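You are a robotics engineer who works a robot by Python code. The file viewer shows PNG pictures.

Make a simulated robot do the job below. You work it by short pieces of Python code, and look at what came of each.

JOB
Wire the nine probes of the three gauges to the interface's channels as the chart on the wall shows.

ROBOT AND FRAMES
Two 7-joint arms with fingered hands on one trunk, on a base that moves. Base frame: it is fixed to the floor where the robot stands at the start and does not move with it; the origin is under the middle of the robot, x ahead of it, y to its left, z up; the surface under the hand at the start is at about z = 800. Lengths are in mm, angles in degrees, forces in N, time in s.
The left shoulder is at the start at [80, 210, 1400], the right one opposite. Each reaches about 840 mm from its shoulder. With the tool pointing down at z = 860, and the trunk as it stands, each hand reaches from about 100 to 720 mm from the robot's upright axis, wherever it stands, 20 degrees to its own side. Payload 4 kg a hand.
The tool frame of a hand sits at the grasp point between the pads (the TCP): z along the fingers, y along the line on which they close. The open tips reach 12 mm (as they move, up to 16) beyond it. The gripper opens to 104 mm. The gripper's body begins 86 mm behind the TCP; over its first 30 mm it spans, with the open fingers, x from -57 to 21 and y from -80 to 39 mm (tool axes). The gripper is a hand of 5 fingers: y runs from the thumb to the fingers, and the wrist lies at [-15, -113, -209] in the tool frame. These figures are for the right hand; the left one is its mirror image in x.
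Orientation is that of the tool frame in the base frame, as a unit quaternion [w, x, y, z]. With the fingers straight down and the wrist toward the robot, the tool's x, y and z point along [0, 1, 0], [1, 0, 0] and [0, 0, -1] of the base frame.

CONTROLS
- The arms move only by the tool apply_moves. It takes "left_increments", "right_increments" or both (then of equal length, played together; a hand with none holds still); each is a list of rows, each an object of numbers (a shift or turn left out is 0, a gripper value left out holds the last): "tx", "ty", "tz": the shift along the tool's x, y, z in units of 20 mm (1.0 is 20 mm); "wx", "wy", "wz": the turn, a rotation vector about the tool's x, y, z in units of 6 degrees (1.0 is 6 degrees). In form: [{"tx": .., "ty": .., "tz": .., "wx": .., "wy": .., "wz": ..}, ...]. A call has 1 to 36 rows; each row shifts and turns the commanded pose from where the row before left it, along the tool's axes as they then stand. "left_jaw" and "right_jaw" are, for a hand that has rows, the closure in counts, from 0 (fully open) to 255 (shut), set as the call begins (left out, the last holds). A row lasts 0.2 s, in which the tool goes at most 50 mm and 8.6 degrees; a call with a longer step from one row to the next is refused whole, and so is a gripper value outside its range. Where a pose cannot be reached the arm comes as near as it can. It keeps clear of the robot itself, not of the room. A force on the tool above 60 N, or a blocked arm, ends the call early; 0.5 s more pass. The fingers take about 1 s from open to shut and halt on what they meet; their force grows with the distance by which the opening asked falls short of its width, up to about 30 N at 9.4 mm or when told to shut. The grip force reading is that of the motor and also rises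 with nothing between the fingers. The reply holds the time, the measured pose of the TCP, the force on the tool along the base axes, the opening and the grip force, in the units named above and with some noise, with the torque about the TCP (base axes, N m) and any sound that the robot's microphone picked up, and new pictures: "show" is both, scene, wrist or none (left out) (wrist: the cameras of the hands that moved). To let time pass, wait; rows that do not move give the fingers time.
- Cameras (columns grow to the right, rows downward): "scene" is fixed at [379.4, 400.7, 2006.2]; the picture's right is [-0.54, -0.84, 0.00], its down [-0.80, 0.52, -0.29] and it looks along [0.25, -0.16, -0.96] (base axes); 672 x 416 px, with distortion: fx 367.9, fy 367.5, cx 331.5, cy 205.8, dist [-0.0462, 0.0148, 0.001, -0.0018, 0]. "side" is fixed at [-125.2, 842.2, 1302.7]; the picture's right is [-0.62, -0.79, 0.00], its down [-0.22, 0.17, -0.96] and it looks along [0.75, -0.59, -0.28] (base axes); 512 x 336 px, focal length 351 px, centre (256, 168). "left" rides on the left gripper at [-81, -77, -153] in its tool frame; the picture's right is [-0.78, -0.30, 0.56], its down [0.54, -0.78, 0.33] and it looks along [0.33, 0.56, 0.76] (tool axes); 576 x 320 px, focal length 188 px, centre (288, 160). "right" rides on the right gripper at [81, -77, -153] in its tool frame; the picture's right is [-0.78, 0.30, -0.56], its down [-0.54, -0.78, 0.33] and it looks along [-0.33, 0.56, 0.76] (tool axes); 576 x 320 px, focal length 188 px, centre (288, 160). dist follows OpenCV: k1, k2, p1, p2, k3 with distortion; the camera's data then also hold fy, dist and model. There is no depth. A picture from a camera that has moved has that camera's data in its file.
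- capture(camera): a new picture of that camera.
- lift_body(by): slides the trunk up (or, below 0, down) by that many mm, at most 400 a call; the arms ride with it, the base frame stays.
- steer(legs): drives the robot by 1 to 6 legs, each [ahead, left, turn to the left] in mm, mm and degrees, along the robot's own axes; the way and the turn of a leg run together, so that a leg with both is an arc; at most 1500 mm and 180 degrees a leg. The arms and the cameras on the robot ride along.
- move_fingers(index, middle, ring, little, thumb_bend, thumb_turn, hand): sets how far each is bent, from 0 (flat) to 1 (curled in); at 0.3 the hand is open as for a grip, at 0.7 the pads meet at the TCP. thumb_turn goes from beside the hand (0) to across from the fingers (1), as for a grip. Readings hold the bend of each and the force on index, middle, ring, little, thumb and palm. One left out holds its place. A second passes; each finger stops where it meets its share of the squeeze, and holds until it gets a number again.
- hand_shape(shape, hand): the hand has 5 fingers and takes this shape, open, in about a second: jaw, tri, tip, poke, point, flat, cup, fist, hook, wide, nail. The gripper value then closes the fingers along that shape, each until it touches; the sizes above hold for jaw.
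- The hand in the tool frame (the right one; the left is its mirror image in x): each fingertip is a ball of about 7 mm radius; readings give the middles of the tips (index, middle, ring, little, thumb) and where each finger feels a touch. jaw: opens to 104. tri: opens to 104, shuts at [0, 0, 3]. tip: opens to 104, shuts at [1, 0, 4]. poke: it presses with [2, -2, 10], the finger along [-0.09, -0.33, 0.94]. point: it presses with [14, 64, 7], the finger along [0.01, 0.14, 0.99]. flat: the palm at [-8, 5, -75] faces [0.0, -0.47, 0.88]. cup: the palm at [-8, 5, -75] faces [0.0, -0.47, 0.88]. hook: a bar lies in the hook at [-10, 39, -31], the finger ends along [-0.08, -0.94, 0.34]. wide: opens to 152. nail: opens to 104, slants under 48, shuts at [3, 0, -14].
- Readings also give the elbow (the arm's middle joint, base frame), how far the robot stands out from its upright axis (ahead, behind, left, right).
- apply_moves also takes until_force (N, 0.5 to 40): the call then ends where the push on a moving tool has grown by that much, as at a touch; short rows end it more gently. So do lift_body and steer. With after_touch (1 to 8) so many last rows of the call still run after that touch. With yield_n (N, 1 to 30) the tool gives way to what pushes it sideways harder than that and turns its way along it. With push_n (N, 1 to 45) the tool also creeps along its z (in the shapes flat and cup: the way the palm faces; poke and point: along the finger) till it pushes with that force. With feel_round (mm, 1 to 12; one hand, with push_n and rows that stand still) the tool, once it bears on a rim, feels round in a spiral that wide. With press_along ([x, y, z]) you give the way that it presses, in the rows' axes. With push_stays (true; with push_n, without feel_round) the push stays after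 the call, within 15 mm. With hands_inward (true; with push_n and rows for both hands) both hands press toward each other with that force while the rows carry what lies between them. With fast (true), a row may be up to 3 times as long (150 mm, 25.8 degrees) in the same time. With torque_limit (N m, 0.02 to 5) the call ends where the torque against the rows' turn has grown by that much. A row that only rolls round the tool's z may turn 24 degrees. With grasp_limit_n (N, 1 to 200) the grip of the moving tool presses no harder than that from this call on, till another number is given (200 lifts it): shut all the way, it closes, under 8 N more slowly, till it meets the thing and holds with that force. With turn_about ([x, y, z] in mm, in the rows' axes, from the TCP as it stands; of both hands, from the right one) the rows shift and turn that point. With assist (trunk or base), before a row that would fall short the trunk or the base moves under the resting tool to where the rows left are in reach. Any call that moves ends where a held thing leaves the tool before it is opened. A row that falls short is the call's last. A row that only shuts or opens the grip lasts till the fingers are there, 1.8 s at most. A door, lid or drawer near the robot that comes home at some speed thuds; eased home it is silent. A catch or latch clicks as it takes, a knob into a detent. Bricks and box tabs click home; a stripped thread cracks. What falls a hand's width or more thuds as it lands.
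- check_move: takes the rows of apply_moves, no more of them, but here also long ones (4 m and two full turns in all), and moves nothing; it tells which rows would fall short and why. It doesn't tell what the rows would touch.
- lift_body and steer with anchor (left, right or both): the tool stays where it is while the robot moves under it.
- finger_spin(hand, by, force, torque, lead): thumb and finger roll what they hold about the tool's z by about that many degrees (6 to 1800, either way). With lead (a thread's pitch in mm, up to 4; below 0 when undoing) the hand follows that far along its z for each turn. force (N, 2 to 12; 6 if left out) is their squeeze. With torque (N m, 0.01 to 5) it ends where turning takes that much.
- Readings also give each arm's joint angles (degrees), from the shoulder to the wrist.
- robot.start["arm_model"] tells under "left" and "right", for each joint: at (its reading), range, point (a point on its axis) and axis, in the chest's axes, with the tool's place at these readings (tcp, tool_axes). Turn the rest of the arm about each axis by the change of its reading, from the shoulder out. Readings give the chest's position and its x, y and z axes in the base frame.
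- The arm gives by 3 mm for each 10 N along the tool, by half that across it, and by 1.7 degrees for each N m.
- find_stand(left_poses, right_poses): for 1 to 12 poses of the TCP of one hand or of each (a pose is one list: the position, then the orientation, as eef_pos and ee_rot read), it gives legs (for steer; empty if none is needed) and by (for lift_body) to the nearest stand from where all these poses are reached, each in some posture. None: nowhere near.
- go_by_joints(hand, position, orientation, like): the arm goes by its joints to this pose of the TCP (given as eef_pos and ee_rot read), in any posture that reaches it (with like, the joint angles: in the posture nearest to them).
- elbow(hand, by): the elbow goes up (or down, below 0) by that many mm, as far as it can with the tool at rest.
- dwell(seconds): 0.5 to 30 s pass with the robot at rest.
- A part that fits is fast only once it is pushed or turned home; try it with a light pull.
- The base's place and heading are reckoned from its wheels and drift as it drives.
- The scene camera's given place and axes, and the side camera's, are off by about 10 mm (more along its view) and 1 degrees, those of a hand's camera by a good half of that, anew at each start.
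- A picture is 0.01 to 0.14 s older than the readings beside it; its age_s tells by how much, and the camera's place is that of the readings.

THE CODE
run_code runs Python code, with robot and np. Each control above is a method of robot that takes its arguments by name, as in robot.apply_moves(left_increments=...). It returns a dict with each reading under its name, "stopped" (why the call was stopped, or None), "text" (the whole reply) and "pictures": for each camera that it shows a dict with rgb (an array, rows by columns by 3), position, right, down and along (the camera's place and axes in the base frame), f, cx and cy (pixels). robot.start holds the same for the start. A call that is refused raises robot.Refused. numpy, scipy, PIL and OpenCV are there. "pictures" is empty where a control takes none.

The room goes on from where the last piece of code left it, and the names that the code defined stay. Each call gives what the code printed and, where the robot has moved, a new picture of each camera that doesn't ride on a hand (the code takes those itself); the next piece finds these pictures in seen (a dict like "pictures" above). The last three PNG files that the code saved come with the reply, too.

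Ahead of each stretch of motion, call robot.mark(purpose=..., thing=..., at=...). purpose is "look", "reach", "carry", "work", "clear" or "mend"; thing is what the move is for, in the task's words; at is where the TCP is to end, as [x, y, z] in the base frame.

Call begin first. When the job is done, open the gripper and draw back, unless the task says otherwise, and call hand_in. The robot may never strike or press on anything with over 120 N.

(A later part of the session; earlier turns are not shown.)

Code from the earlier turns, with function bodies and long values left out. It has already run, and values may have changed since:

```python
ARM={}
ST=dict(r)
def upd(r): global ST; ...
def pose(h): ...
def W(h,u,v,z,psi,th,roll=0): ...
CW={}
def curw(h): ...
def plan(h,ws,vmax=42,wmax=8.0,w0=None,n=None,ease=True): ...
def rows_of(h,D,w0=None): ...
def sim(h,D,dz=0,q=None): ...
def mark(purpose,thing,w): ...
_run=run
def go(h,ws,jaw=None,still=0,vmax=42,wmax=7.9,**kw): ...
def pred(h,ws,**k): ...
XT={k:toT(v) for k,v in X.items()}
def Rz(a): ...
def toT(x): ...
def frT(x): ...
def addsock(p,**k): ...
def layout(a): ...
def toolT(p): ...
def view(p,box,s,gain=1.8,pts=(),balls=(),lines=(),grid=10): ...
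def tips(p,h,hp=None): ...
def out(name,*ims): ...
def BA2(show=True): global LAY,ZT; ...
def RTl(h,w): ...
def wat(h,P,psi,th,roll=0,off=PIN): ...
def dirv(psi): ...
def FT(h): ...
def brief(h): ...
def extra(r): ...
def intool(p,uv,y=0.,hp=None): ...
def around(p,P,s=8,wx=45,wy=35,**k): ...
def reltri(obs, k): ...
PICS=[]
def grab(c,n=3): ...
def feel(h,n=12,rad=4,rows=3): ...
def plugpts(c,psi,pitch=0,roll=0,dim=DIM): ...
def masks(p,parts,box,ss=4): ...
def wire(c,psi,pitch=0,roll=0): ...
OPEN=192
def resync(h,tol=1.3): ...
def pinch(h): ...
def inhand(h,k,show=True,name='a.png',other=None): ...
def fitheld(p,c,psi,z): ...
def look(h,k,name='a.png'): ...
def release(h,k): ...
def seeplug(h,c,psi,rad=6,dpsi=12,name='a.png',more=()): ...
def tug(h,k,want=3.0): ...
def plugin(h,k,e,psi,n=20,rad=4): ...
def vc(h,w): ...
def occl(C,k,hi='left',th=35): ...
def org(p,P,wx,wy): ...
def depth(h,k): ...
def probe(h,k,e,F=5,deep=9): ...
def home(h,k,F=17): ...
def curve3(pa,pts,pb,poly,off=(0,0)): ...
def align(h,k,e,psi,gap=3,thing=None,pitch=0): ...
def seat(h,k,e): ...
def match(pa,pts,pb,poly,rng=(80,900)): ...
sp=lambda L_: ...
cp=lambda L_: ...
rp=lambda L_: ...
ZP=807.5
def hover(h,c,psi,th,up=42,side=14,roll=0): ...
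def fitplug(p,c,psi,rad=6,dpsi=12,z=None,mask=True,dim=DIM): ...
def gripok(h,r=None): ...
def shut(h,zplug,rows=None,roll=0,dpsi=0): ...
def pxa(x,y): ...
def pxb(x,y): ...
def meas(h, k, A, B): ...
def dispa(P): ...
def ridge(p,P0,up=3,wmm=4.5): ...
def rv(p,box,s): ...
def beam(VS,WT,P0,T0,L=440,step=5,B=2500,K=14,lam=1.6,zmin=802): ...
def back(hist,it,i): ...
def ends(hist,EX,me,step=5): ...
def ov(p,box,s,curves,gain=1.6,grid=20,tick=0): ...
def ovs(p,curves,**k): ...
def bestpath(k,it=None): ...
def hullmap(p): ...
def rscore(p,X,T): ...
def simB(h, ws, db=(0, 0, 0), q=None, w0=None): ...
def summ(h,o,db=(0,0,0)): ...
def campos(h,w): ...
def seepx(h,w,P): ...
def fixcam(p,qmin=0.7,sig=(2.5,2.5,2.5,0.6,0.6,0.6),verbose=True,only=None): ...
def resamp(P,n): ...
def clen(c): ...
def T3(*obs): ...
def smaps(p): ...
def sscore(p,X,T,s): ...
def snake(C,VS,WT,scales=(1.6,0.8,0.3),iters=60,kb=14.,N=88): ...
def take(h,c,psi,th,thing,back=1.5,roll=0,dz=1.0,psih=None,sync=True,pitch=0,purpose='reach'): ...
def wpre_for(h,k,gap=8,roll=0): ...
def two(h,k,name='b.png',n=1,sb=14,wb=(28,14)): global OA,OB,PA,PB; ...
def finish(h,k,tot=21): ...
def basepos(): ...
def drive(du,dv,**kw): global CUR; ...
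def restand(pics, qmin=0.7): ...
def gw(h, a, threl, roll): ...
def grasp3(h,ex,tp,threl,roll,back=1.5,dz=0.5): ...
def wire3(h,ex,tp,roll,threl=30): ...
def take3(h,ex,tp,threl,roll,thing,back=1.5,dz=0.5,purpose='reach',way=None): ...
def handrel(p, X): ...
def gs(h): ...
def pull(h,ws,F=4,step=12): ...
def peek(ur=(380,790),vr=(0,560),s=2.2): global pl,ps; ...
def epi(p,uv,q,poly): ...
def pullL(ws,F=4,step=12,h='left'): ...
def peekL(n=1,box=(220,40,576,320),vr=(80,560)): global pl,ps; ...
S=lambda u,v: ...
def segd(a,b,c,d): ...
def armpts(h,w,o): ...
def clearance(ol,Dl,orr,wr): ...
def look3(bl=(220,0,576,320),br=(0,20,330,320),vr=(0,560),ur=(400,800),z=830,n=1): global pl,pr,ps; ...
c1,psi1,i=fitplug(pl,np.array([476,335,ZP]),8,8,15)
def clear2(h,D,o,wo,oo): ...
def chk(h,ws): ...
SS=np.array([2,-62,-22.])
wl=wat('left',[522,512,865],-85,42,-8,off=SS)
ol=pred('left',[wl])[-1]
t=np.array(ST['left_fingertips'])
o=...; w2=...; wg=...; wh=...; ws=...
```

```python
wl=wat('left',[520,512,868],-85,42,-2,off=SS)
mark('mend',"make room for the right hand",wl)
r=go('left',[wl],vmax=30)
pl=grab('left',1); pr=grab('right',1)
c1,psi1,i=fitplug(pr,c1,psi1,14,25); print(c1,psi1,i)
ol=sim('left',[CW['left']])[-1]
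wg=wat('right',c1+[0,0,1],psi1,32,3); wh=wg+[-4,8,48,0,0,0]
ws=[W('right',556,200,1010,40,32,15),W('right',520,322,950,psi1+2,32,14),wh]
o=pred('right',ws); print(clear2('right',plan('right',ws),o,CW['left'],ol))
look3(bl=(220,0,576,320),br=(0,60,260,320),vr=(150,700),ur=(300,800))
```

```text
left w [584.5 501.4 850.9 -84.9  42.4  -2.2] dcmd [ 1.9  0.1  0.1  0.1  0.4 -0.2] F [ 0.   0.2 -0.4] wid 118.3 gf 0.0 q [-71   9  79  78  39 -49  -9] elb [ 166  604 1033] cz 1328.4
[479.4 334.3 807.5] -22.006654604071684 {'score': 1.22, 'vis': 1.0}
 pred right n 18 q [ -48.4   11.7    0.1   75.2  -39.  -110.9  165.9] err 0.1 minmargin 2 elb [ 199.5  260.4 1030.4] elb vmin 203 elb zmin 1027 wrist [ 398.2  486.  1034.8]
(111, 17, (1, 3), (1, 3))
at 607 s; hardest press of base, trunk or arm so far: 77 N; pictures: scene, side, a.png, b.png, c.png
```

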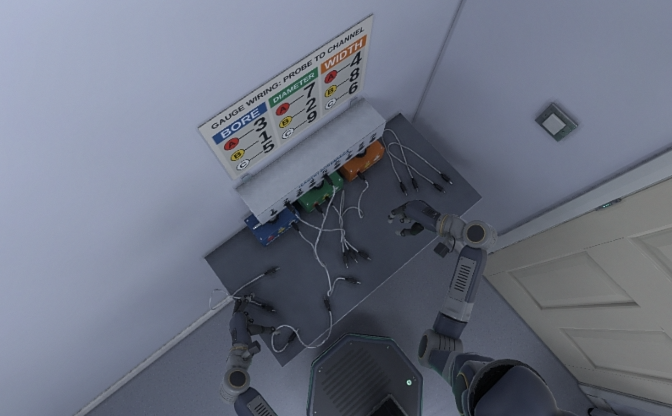

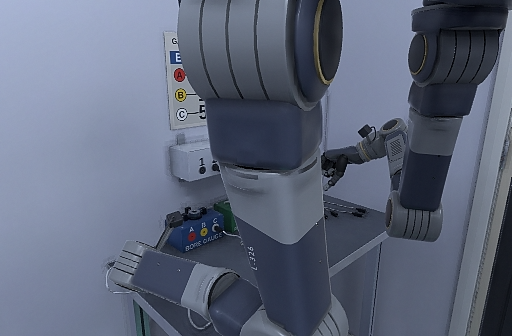

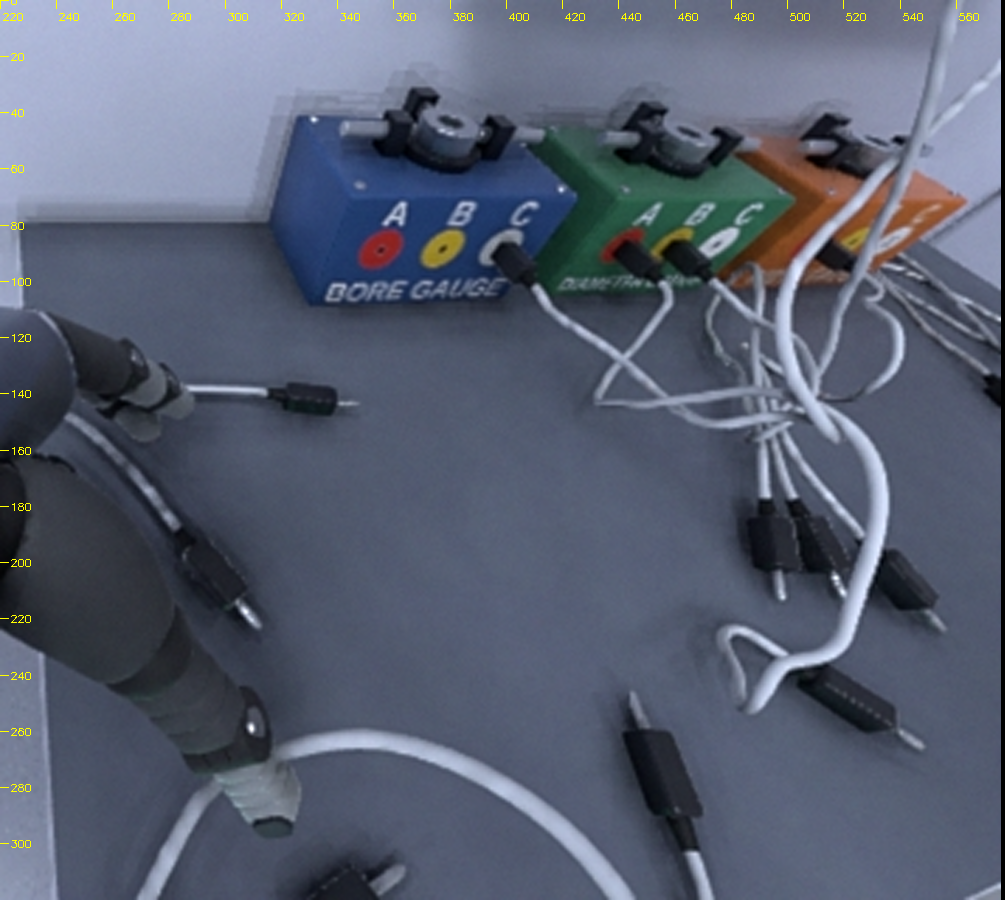

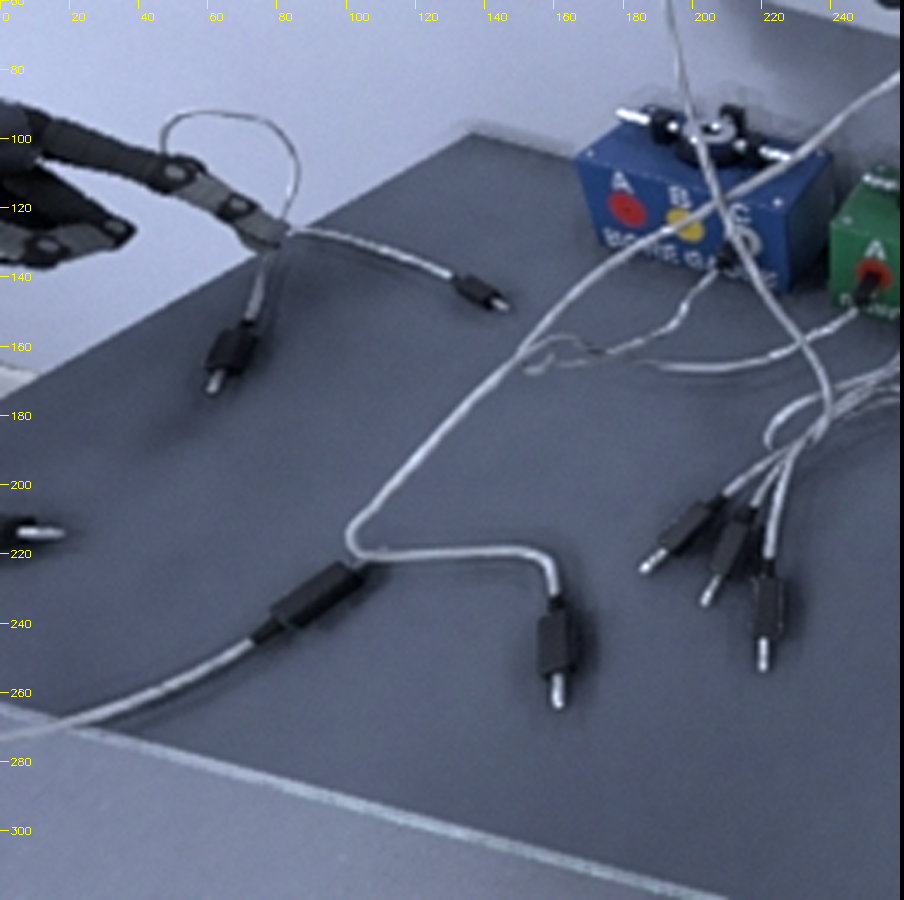

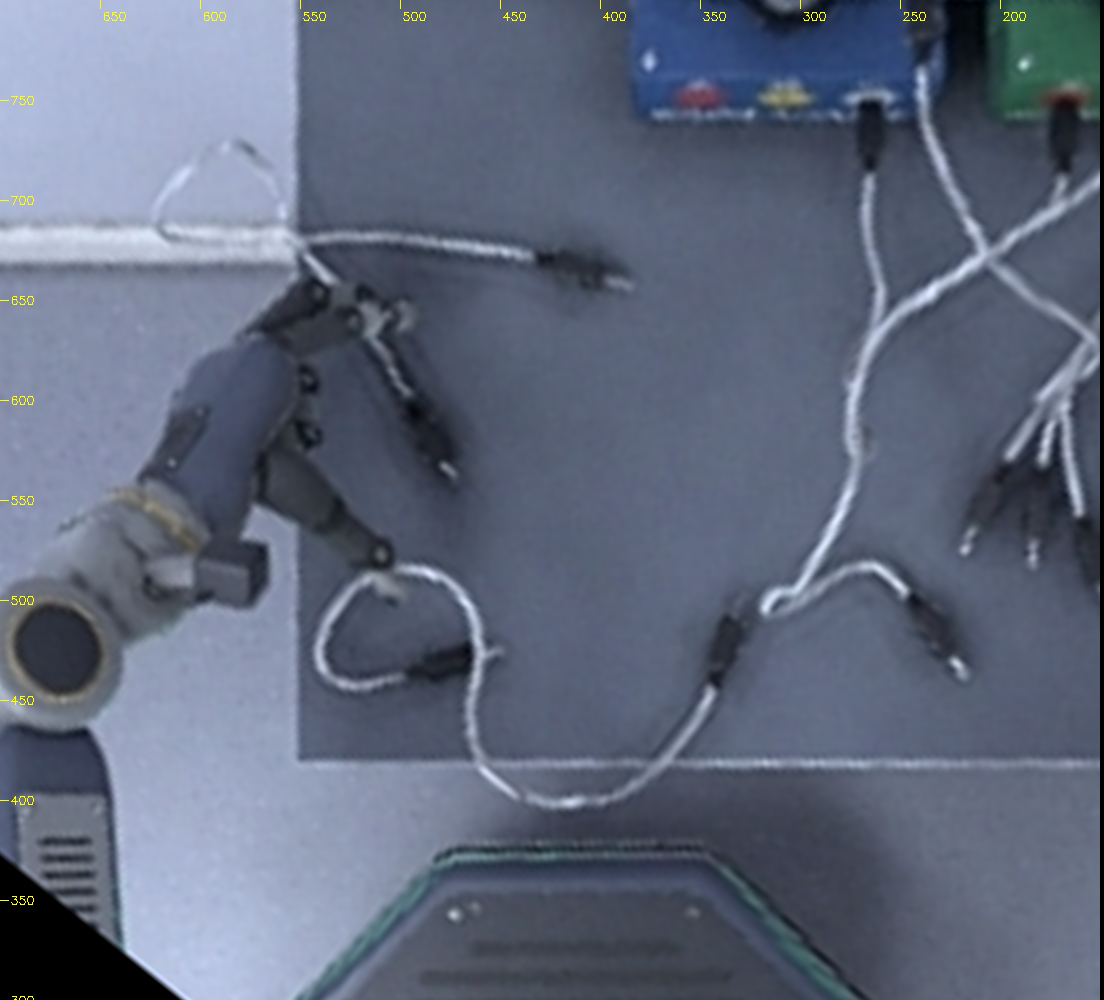

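```python
fixcam(pl); print(fitplug(pl,c1,psi1,5,10))
for psih,roll in[(-22,10),(-14,8),(-10,10)]:
    wg=wat('right',c1+[0,0,1],psih,32,roll); wh=wg+[-6,8,48,0,0,0]
    ws=[W('right',552,200,1010,45,32,12),W('right',510,325,950,psih+10,32,12),wh]
    o=sim('right',plan('right',ws+[wg])); print(psih,roll,summ('right',o),clear2('right',plan('right',ws+[wg]),o,CW['left'],ol))
    w2=ws+[wg,wg+[20,12,55,0,0,0],W('right',590,345,885,0,32,roll),wpre_for('right','BB',8,5)]
    print('    ',summ('right',sim('right',plan('right',w2)))); chk('right',w2)
```

```text
left 2 nz [ 0.9 -0.  -0.1  0.   0.2  0.1] rms 0.05
(array([479.3, 340.1, 807.5]), -15.785498250620854, {'score': 1.04, 'vis': 1.0})
-22 10 q[-60, 8, 17, 73, -38, -97, 170] err0 m2/2 elb[177, 250, 1028] (134, 16, (1, 3), (1, 3))
     q[-32, 35, 21, 43, -57, -67, 134] err0 m38/2 elb[302, 320, 1072]
26 every row is in reach
-14 8 q[-22, 5, -27, 75, -35, -97, 167] err0 m5/5 elb[184, 224, 1028] (141, 15, (1, 3), (1, 3))
     q[-21, 34, -5, 43, -42, -72, 139] err0 m33/6 elb[315, 282, 1069]
24 every row is in reach
-10 10 q[-14, 2, -33, 79, -37, -92, 163] err0 m9/9 elb[167, 217, 1028] (152, 15, (1, 3), (1, 3))
     q[-18, 35, -12, 43, -38, -73, 140] err0 m32/10 elb[320, 273, 1070]
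24 every row is in reach
at 607 s; hardest press of base, trunk or arm so far: 77 N; pictures: scene, side
```

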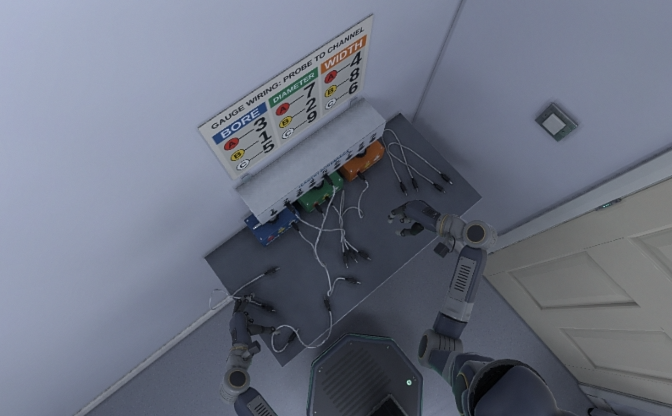

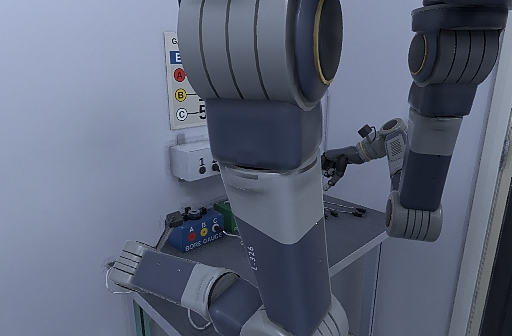

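```python
c1=np.array([479.3,337.5,ZP]); psi1=-18
wg=wat('right',c1+[0,0,1],-12,32,6); wh=wg+[-8,12,46,0,0,0]
ws=[W('right',552,200,1010,45,32,12),W('right',505,330,950,0,32,12),wh]
resync('right'); mark('reach',"plug for BORE B",wg)
r=go('right',ws,jaw=OPEN)
c1,psi1,i=seeplug('right',c1,psi1,7,12)
pl=grab('left',1); fixcam(pl); print(fitplug(pl,c1,psi1,5,10)); pr=PICS[-2]
out('b.png',view(pl,(220,0,576,320),2.8,gain=1.6,grid=20))
```

```text
right w [467.9 349.9 858.  -12.   32.    6. ] dcmd [-1.5  0.3  0.4 -0.   0.  -0. ] F [-1.2  0.7 -0.6] wid 26.0 gf 0.1 q [ -17    6  -37   83  -35 -107  163] elb [ 190  228 1028] cz 1328.8
plug [478.  340.5 807.5] -16.2 {'score': 0.94, 'vis': 0.99}
left 2 nz [ 0.6  0.5  0.1 -0.2  0.1  0.1] rms 0.04
(array([479.4, 339.2, 807.5]), -16.458510184384668, {'score': 1.01, 'vis': 1.0})
at 611 s; hardest press of base, trunk or arm so far: 77 N; pictures: scene, side, a.png, b.png
```

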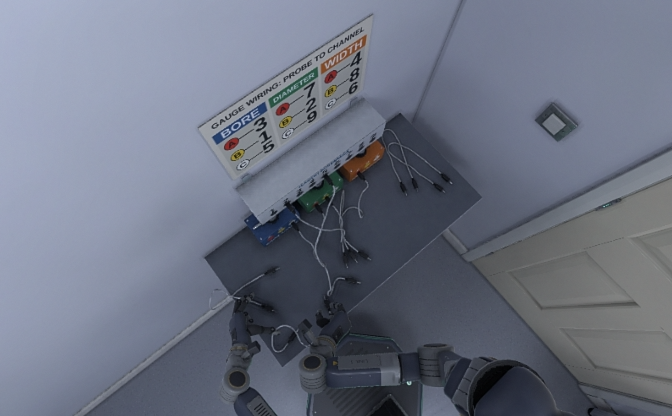

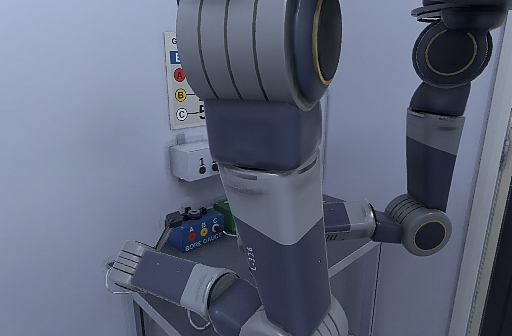

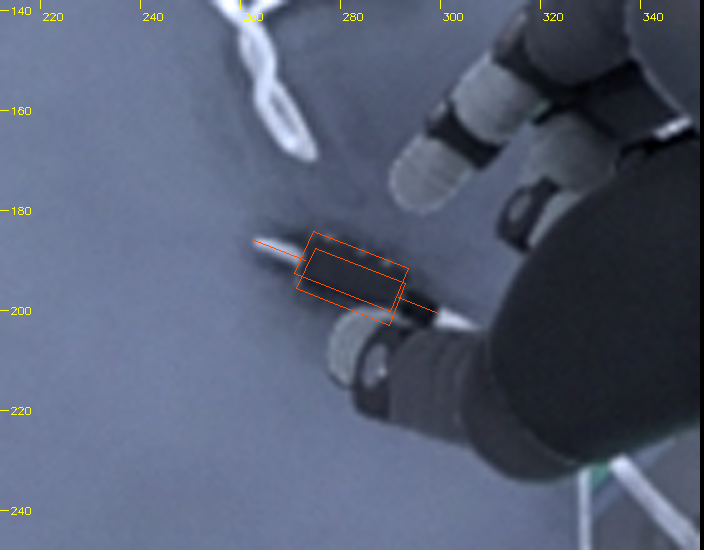

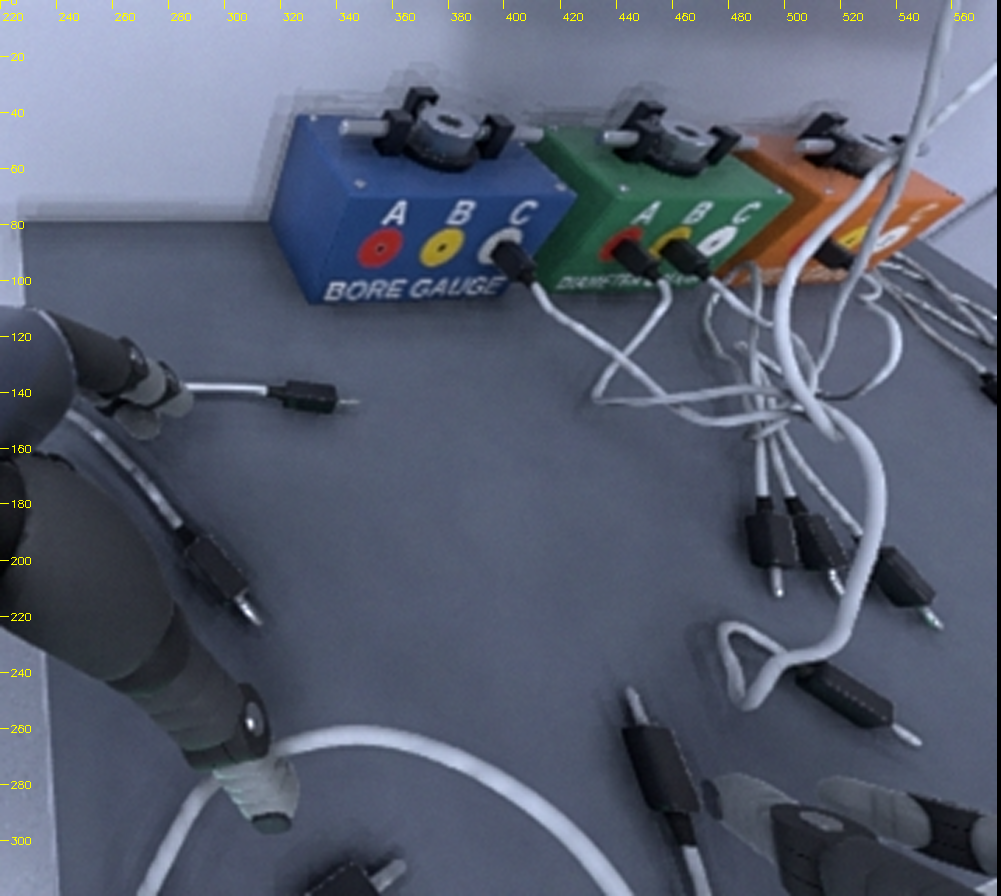

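```python
take('right',c1,psi1,32,"plug for BORE B",roll=4,psih=-13.5,dz=0.5)
wp=wpre_for('right','BB',9,2); w0=CW['right']
ws=[w0+[8,12,38,3,0,0],W('right',560,358,872,-2,32,2),W('right',645,330,858,wp[3],32,2),wp]
o=pred('right',ws); print(clear2('right',plan('right',ws),o,CW['left'],ol))
mark('carry',"plug to BORE B",wp)
r=go('right',ws,vmax=34); gs('right')
two('right','BB')
```

```text
> stopped in row 5 (right hand): the force on the tool changed by as much as was asked; the commanded pose now lies on the row's line, as far along as the tool got
right w [474.2 340.6 814.1 -13.3  31.9   4. ] dcmd [0. 0. 0. 0. 0. 0.] F [-0.6 -0.7  0.5] wid 26.8 gf 0.0 q [ -18    8  -36   72  -34 -101  169] elb [ 199  231 1029] cz 1328.8
touch at [-0.4 -0.6  3.   0.2 -0.1 -0. ]
grip 9.9 [11.9, 0.1, 0.0, 0.0, 12.0, 0.0] [[1.0, 8.0, 4.6], None, None, None, [-0.8, -5.3, 2.1]] [-1.6 -0.1  0.6]
{'th': 31.98508923072492, 'dz': 3.487448435003671, 'roll': 4, 'dpsi': -2.6502488577250176} [475.9 339.  811. ]
 pred right n 8 q [-18.9  33.5  -9.5  44.1 -41.9 -72.  137.9] err 0.1 minmargin 7 elb [ 313.6  277.5 1067.8] elb vmin 231 elb zmin 1029 wrist [ 580.   409.2 1021.8]
(89, 3, (1, 3), (1, 3))
right w [709.1 309.7 848.5   2.4  32.    2.1] dcmd [ 0.8  2.1  0.1 -0.3  0.1  0.1] F [-0.2 -1.3 -0.5] wid 8.3 gf 13.6 q [-10  35 -30  45 -30 -76 143] elb [ 327  250 1073] cz 1328.6
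grip True [0.8, 7.9, 4.4] [0.8, -4.9, 2.1] 22.8 F [-0.2 -1.3 -0.5]
model hole A [154. 127.] B [1101.   80.] touch [0.8, 7.9, 4.4] [0.8, -4.9, 2.1]
at 618 s; hardest press of base, trunk or arm so far: 77 N; pictures: scene, side, b.png
```

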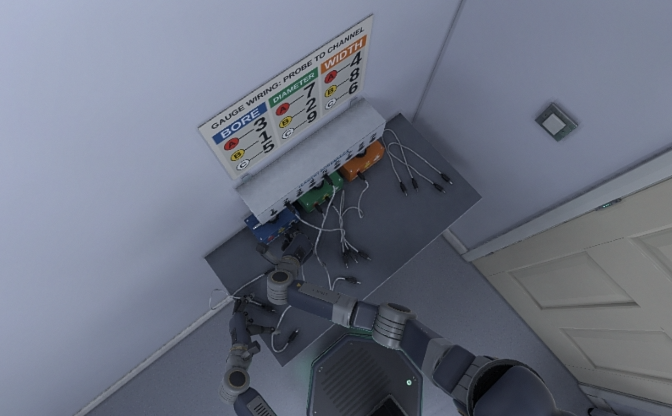

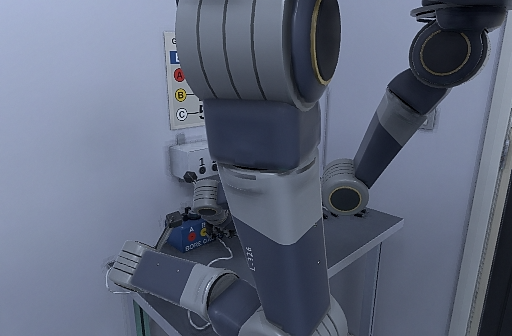

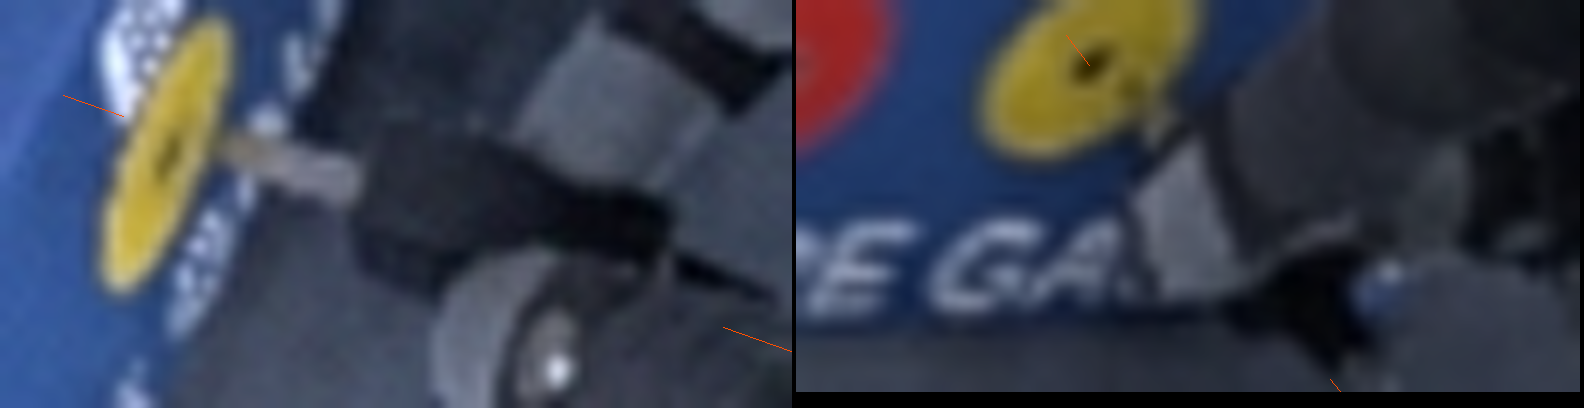

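```python
e,psi,pit=meas('right','BB',[(167,156),(222,146),(760,298)],[(1089,66),(1126,84),(1335,362)])
P=XT['BB']+[-16,0,0]
out('a.png',around(PA,P,20,22,13,gain=2.4,grid=5),around(PB,P,24,14,12,gain=2.2,grid=5))
t,R=pose('right'); f=ST['right_fingertips']; print('pinch',toT(t+R@(np.array(f[0])+np.array(f[4]))/2)-XT['BB'])
```

```text
tip [-4.3 -2.3  0.3] res [ 0.1 -0.1 -0.1 -0. ] psi 6.1 pitch 5.1
pinch [-35.6   0.3   3.8]
at 618 s; hardest press of base, trunk or arm so far: 77 N; pictures: a.png
```

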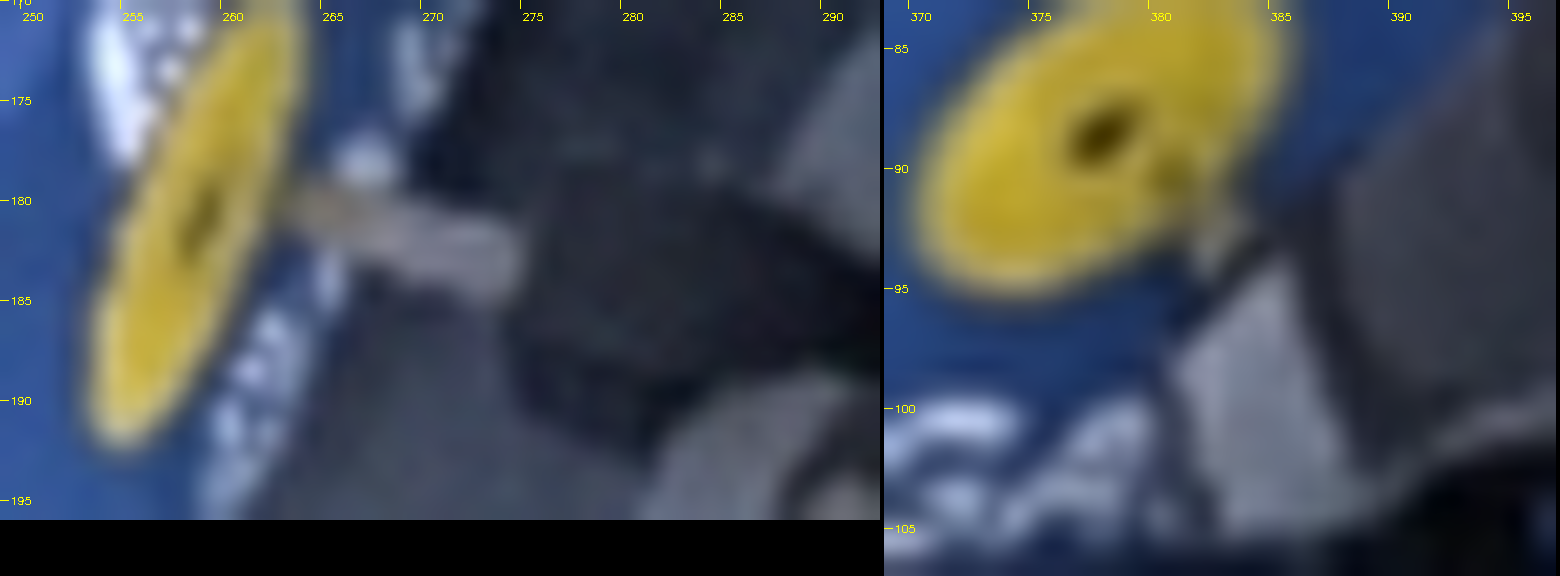

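```python
align('right','BB',e,3,gap=2.5,pitch=1)
dep,r=probe('right','BB',np.array([-2.5,0,0]),F=6)
two('right','BB')
```

```text
right w [710.6 312.9 848.5  -0.6  30.9   2.2] dcmd [ 0.1  1.2 -0.2 -0.3 -0.1  0.2] F [1.3 0.4 0.6] wid 9.4 gf 13.6 q [-13  38 -28  40 -29 -78 145] elb [ 341  261 1081] cz 1328.6
right w [721.5 311.5 848.1  -0.7  31.    2. ] dcmd [-0.4 -0.2 -0.6 -0.3 -0.   0. ] F [-3.9  0.1  0.7] wid 8.6 gf 29.7 q [-14  41 -28  36 -28 -76 145] elb [ 354  266 1089] cz 1329.0
probe: tip depth 7.9 free 27.1
model hole A [142. 125.] B [1097.   78.] touch [1.1, 7.8, 3.8] [-0.2, -4.6, 1.7]
at 621 s; hardest press of base, trunk or arm so far: 77 N; pictures: scene, side, b.png
```

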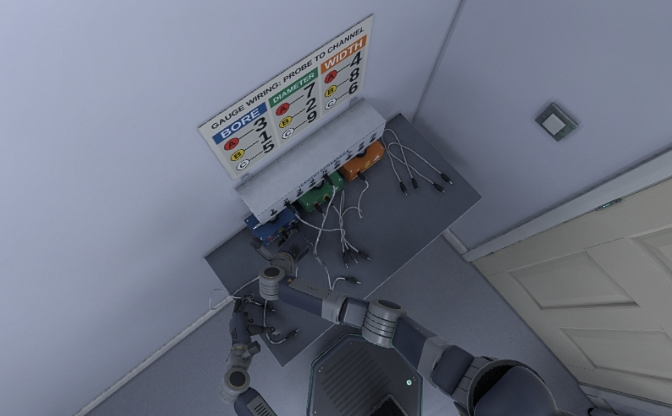

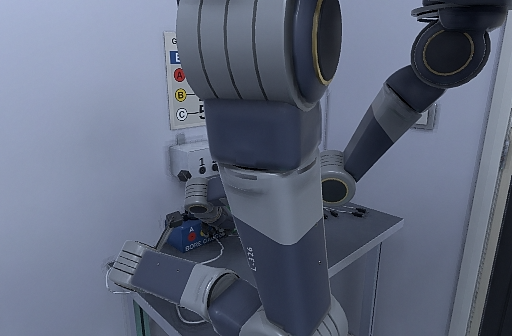

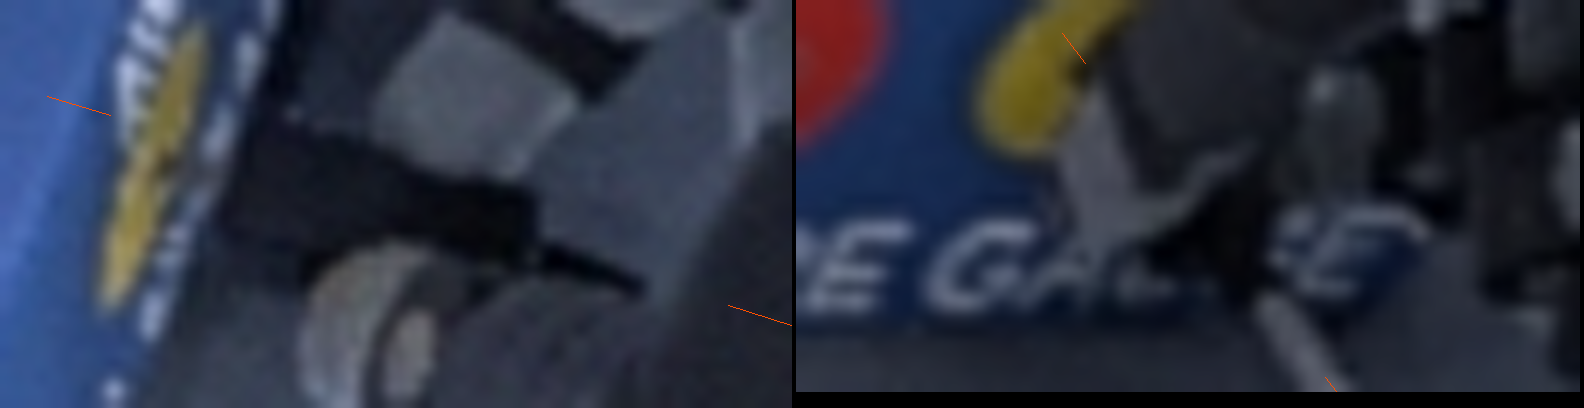

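```python
im=finish('right','BB'); out('a.png',im)
```

```text
> heard: snap
right w [733.5 310.2 848.6  -1.   30.5   2. ] dcmd [-8.4 -1.5 -0.1 -0.7 -0.5  0. ] F [-18.7   0.7   4.1] wid 8.5 gf 29.5 q [-15  45 -27  28 -27 -73 146] elb [ 368  276 1106] cz 1328.6
home: pinch at -14.8 F [-18.7   0.7   4.1]
right w [731.7 311.7 847.3  -0.6  31.1   2.1] dcmd [ 2.5  0.1 -1.4 -0.3  0.1  0.1] F [ 2.  -0.6  0.8] wid 8.3 gf 30.1 q [-14  42 -28  33 -28 -74 146] elb [ 357  267 1094] cz 1328.9
tug 12.8 F 2.0 moved -1.8
released 25.5 [-0.1  0.1 -0.3] None
at 626 s; hardest press of base, trunk or arm so far: 77 N; pictures: scene, side, a.png
```

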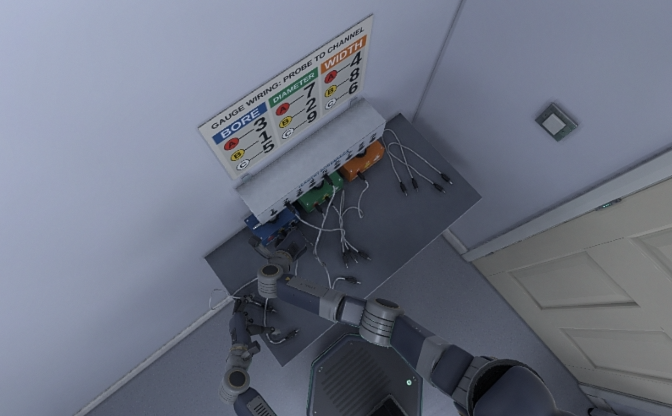

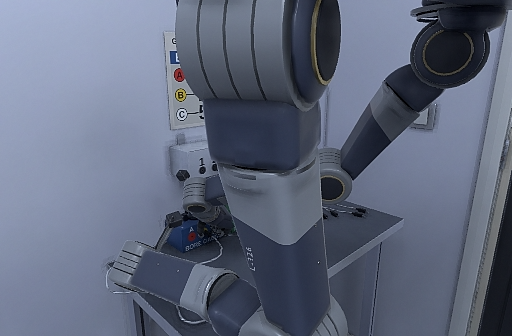

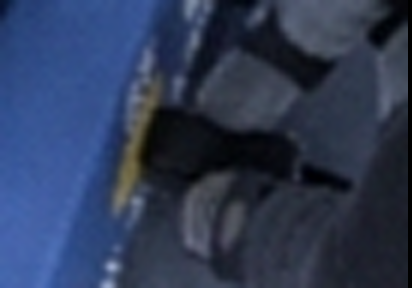

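```python
CW['right']=curw('right'); w0=CW['right']
wv=W('right',556,108,968,85,28,-12)
ws=[w0+[-14,1,22,0,0,0],W('right',665,330,930,2,32,6),W('right',575,315,1005,12,32,12),W('right',548,200,1015,50,30,2),wv]
o=pred('right',ws); print(clear2('right',plan('right',ws),o,CW['left'],ol))
mark('clear',"plug in BORE B",wv)
r=go('right',ws)
look3(bl=(220,0,576,320),br=(0,0,330,320),vr=(100,700),ur=(380,800))
```

```text
pred right n 17 q [ 26.3   9.8  20.7  94.1  47.8 -81.  -33.4] err 0.0 minmargin 16 elb [ 204.4  221.7 1030.2] elb vmin 222 elb zmin 1028 wrist [ 398.8    9.9 1118.1]
(140, 1, (0, 1), (1, 3))
right w [557.5 107.9 967.8  85.   27.9 -12.1] dcmd [ 1.5 -0.1 -0.2  0.  -0.1 -0.1] F [-0.6 -0.1  0. ] wid 25.5 gf 0.1 q [ 40   9   5  94  50 -79 -32] elb [ 193  213 1030] cz 1328.7
at 630 s; hardest press of base, trunk or arm so far: 77 N; pictures: scene, side, a.png, b.png, c.png
```

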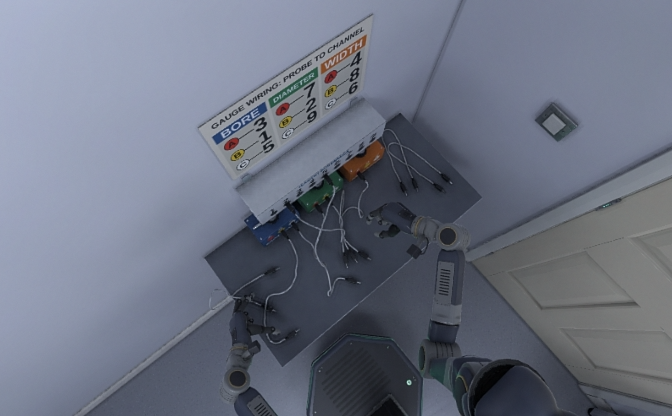

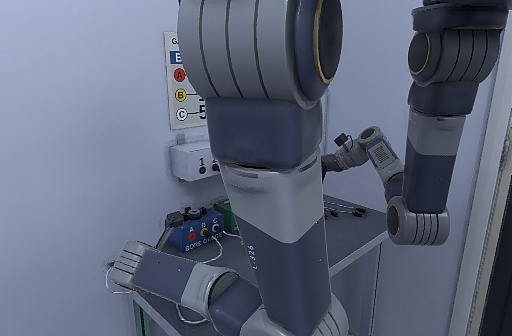

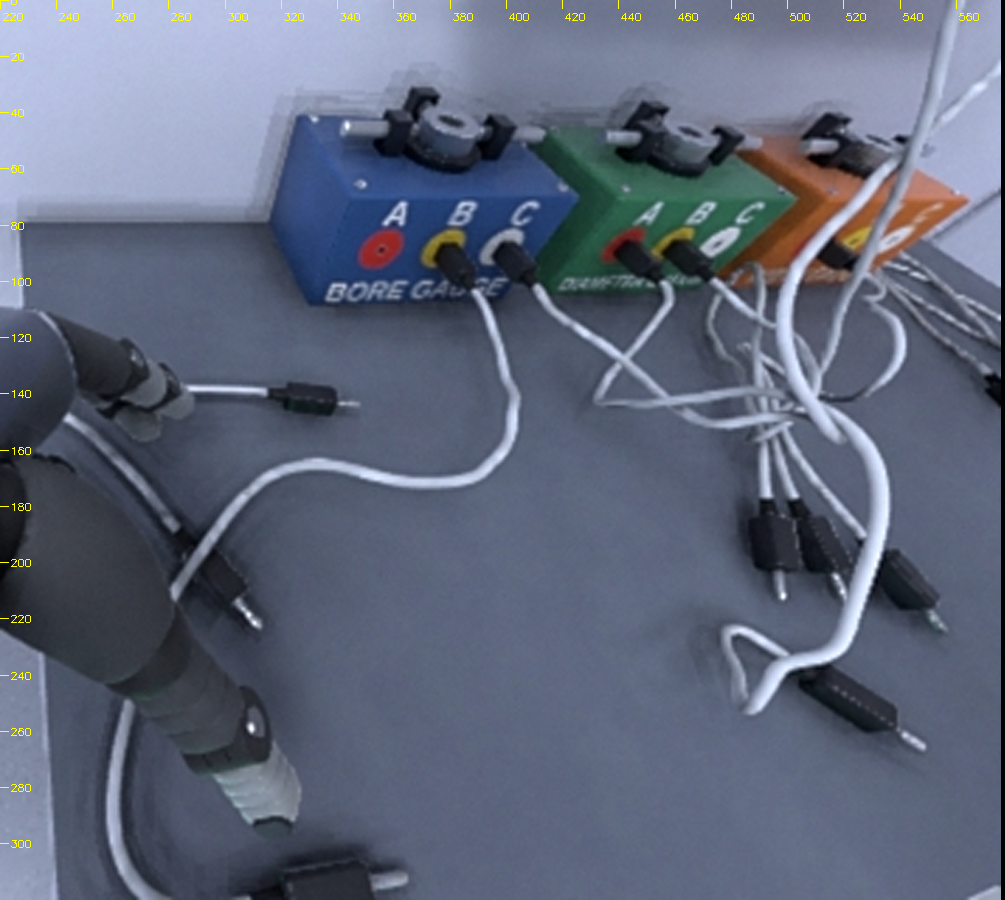

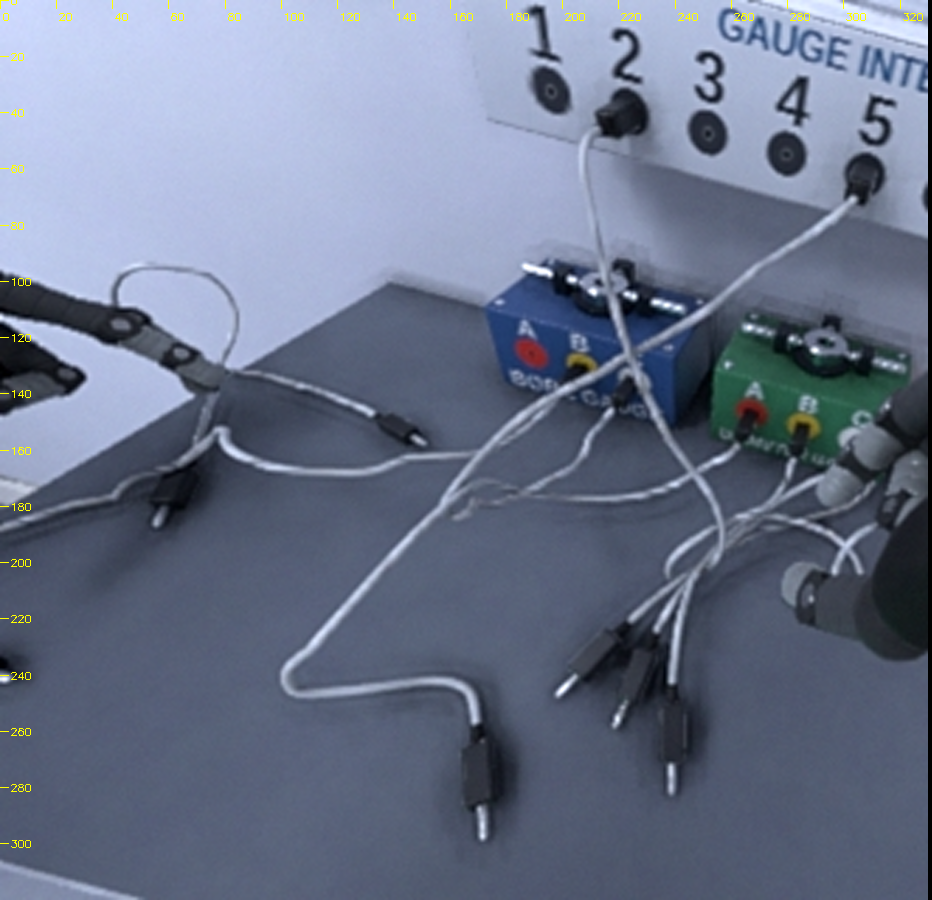

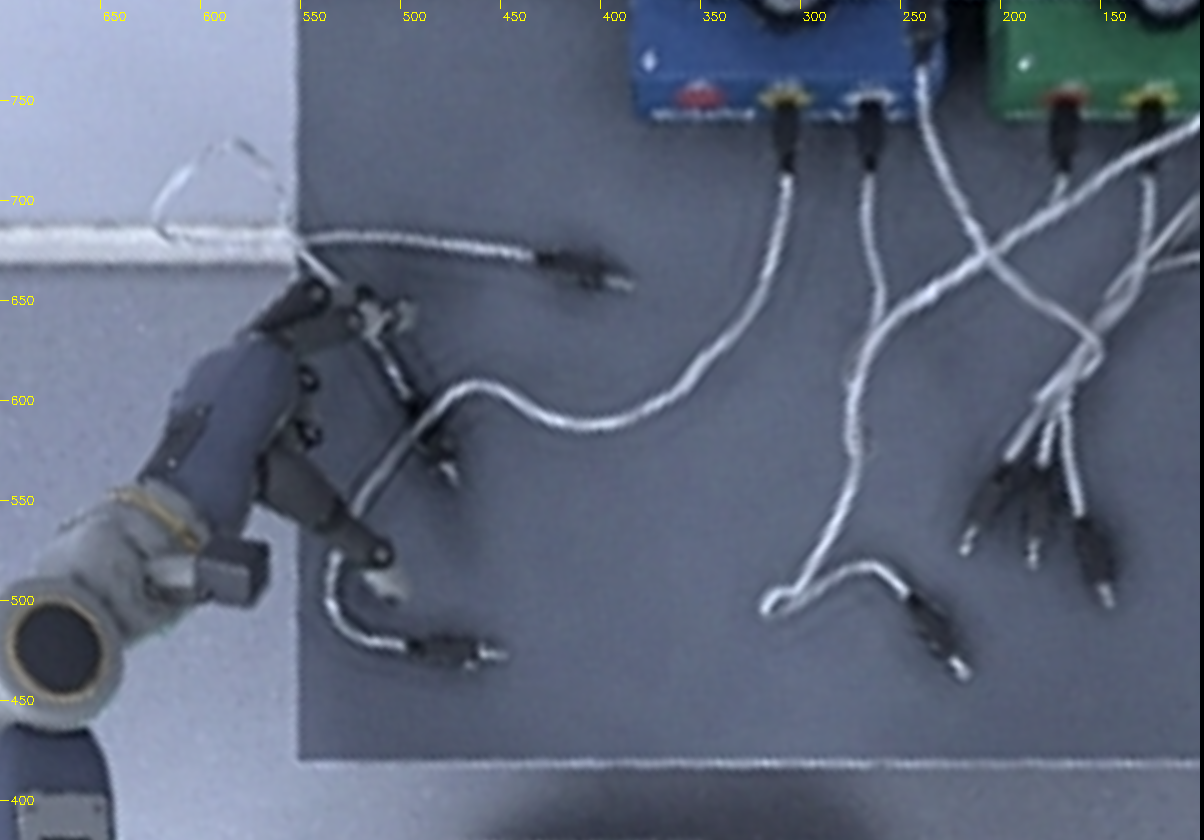

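```python
fixcam(pl); c4,psi4,i=fitplug(pl,np.array([667,412,ZP]),-100,8,15); print(c4,psi4,i)
resync('left')
wg,wh=hover('left',c4,psi4,34)
mark('reach',"plug for BORE A",wg)
r=go('left',[W('left',600,485,895,-90,38,-2)])
r=upd(robot.hand_shape(shape='tip',hand='left')); extra(r)
o=pred('left',[wh,wg])
r=_run('left',plan('left',[wh],n=4),jaw=OPEN,still=1)
c4,psi4,i=seeplug('left',c4,psi4,6,12)
```

```text
left 1 nz [ 0.2  0.1 -0.  -0.   0.1  0. ] rms 0.0
[668.4 412.8 807.5] -105.88719496417971 {'score': 1.21, 'vis': 1.0}
left w [598.9 483.2 895.  -90.3  37.9  -2. ] dcmd [-1.1 -1.8  0.  -0.3 -0.1 -0. ] F [ 0.3 -0.2  0.4] wid 118.0 gf 0.1 q [-61  18  72  83  26 -60  -9] elb [ 194  569 1043] cz 1328.7
 pred left n 5 q [-30.3  39.1  57.1  36.3  20.1 -48.6 -40.1] err 0.0 minmargin 34 elb [ 318.2  544.6 1089.5] elb vmin 534 elb zmin 1049 wrist [595.9 572.3 977.6]
left w [ 654.6  418.7  853.7 -106.1   34.1    0. ] dcmd [-1.4 -1.9 -0.9 -0.2  0.1  0. ] F [-0.8 -0.   0.5] wid 29.5 gf 17.1 q [-39  35  59  53  19 -57 -32] elb [ 287  536 1078] cz 1328.7
plug [673.2 412.9 807.5] -116.2 {'score': 0.82, 'vis': 0.7}
at 635 s; hardest press of base, trunk or arm so far: 77 N; pictures: scene, side, a.png
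```

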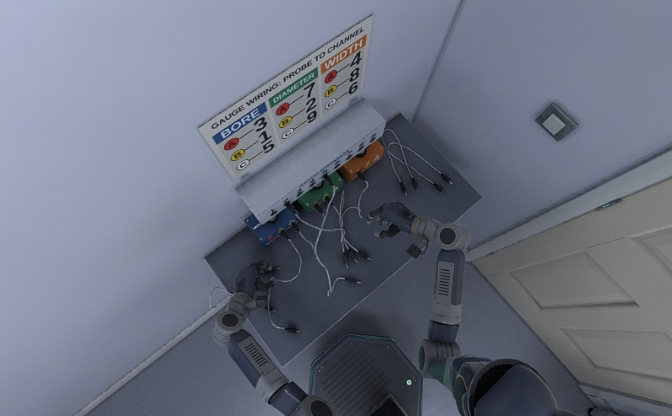

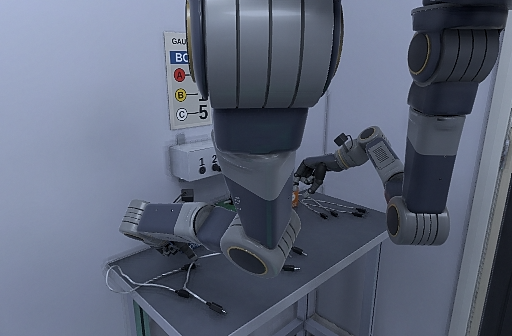

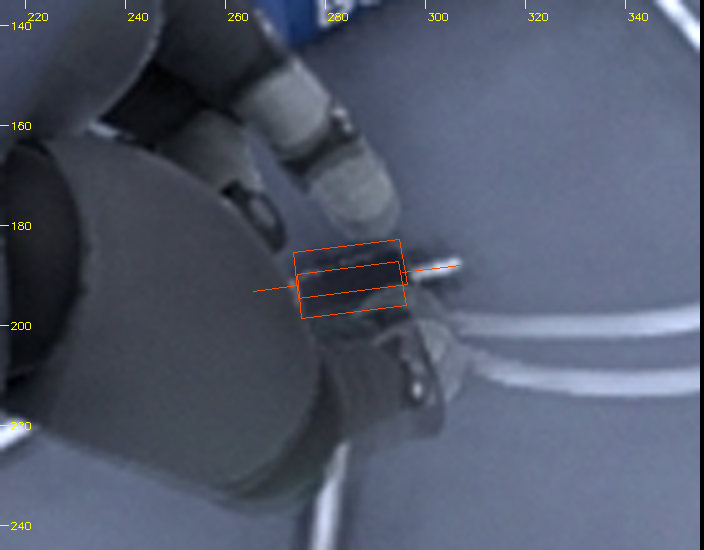

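```python
r=upd(robot.dwell(seconds=0.5)); brief('left'); print(ST['left_finger forces'],ST['left_fingertips'],ST['left_bend'],r.get('left_touch'))
look3(bl=(160,60,460,320),br=(0,60,260,320),vr=(100,700),ur=(380,800))
```

```text
left w [ 654.7  418.6  853.8 -106.2   34.1    0.1] dcmd [-1.3 -2.  -0.8 -0.3  0.1  0.1] F [-0.3  0.1  0.5] wid 25.6 gf 0.1 q [-39  35  59  53  19 -57 -32] elb [ 287  536 1078] cz 1328.8
[0.1, 0.1, 0.0, 0.0, 0.1, 0.0] [[-0.1, 18.2, 4.0], [8.0, -4.1, -47.0], [25.1, -6.9, -55.4], [37.2, -8.1, -62.6], [-0.4, -20.8, 2.7]] [0.6, 0.93, 0.95, 0.96, 0.6, 1.0] None
at 636 s; hardest press of base, trunk or arm so far: 77 N; pictures: scene, side, a.png, b.png, c.png
```

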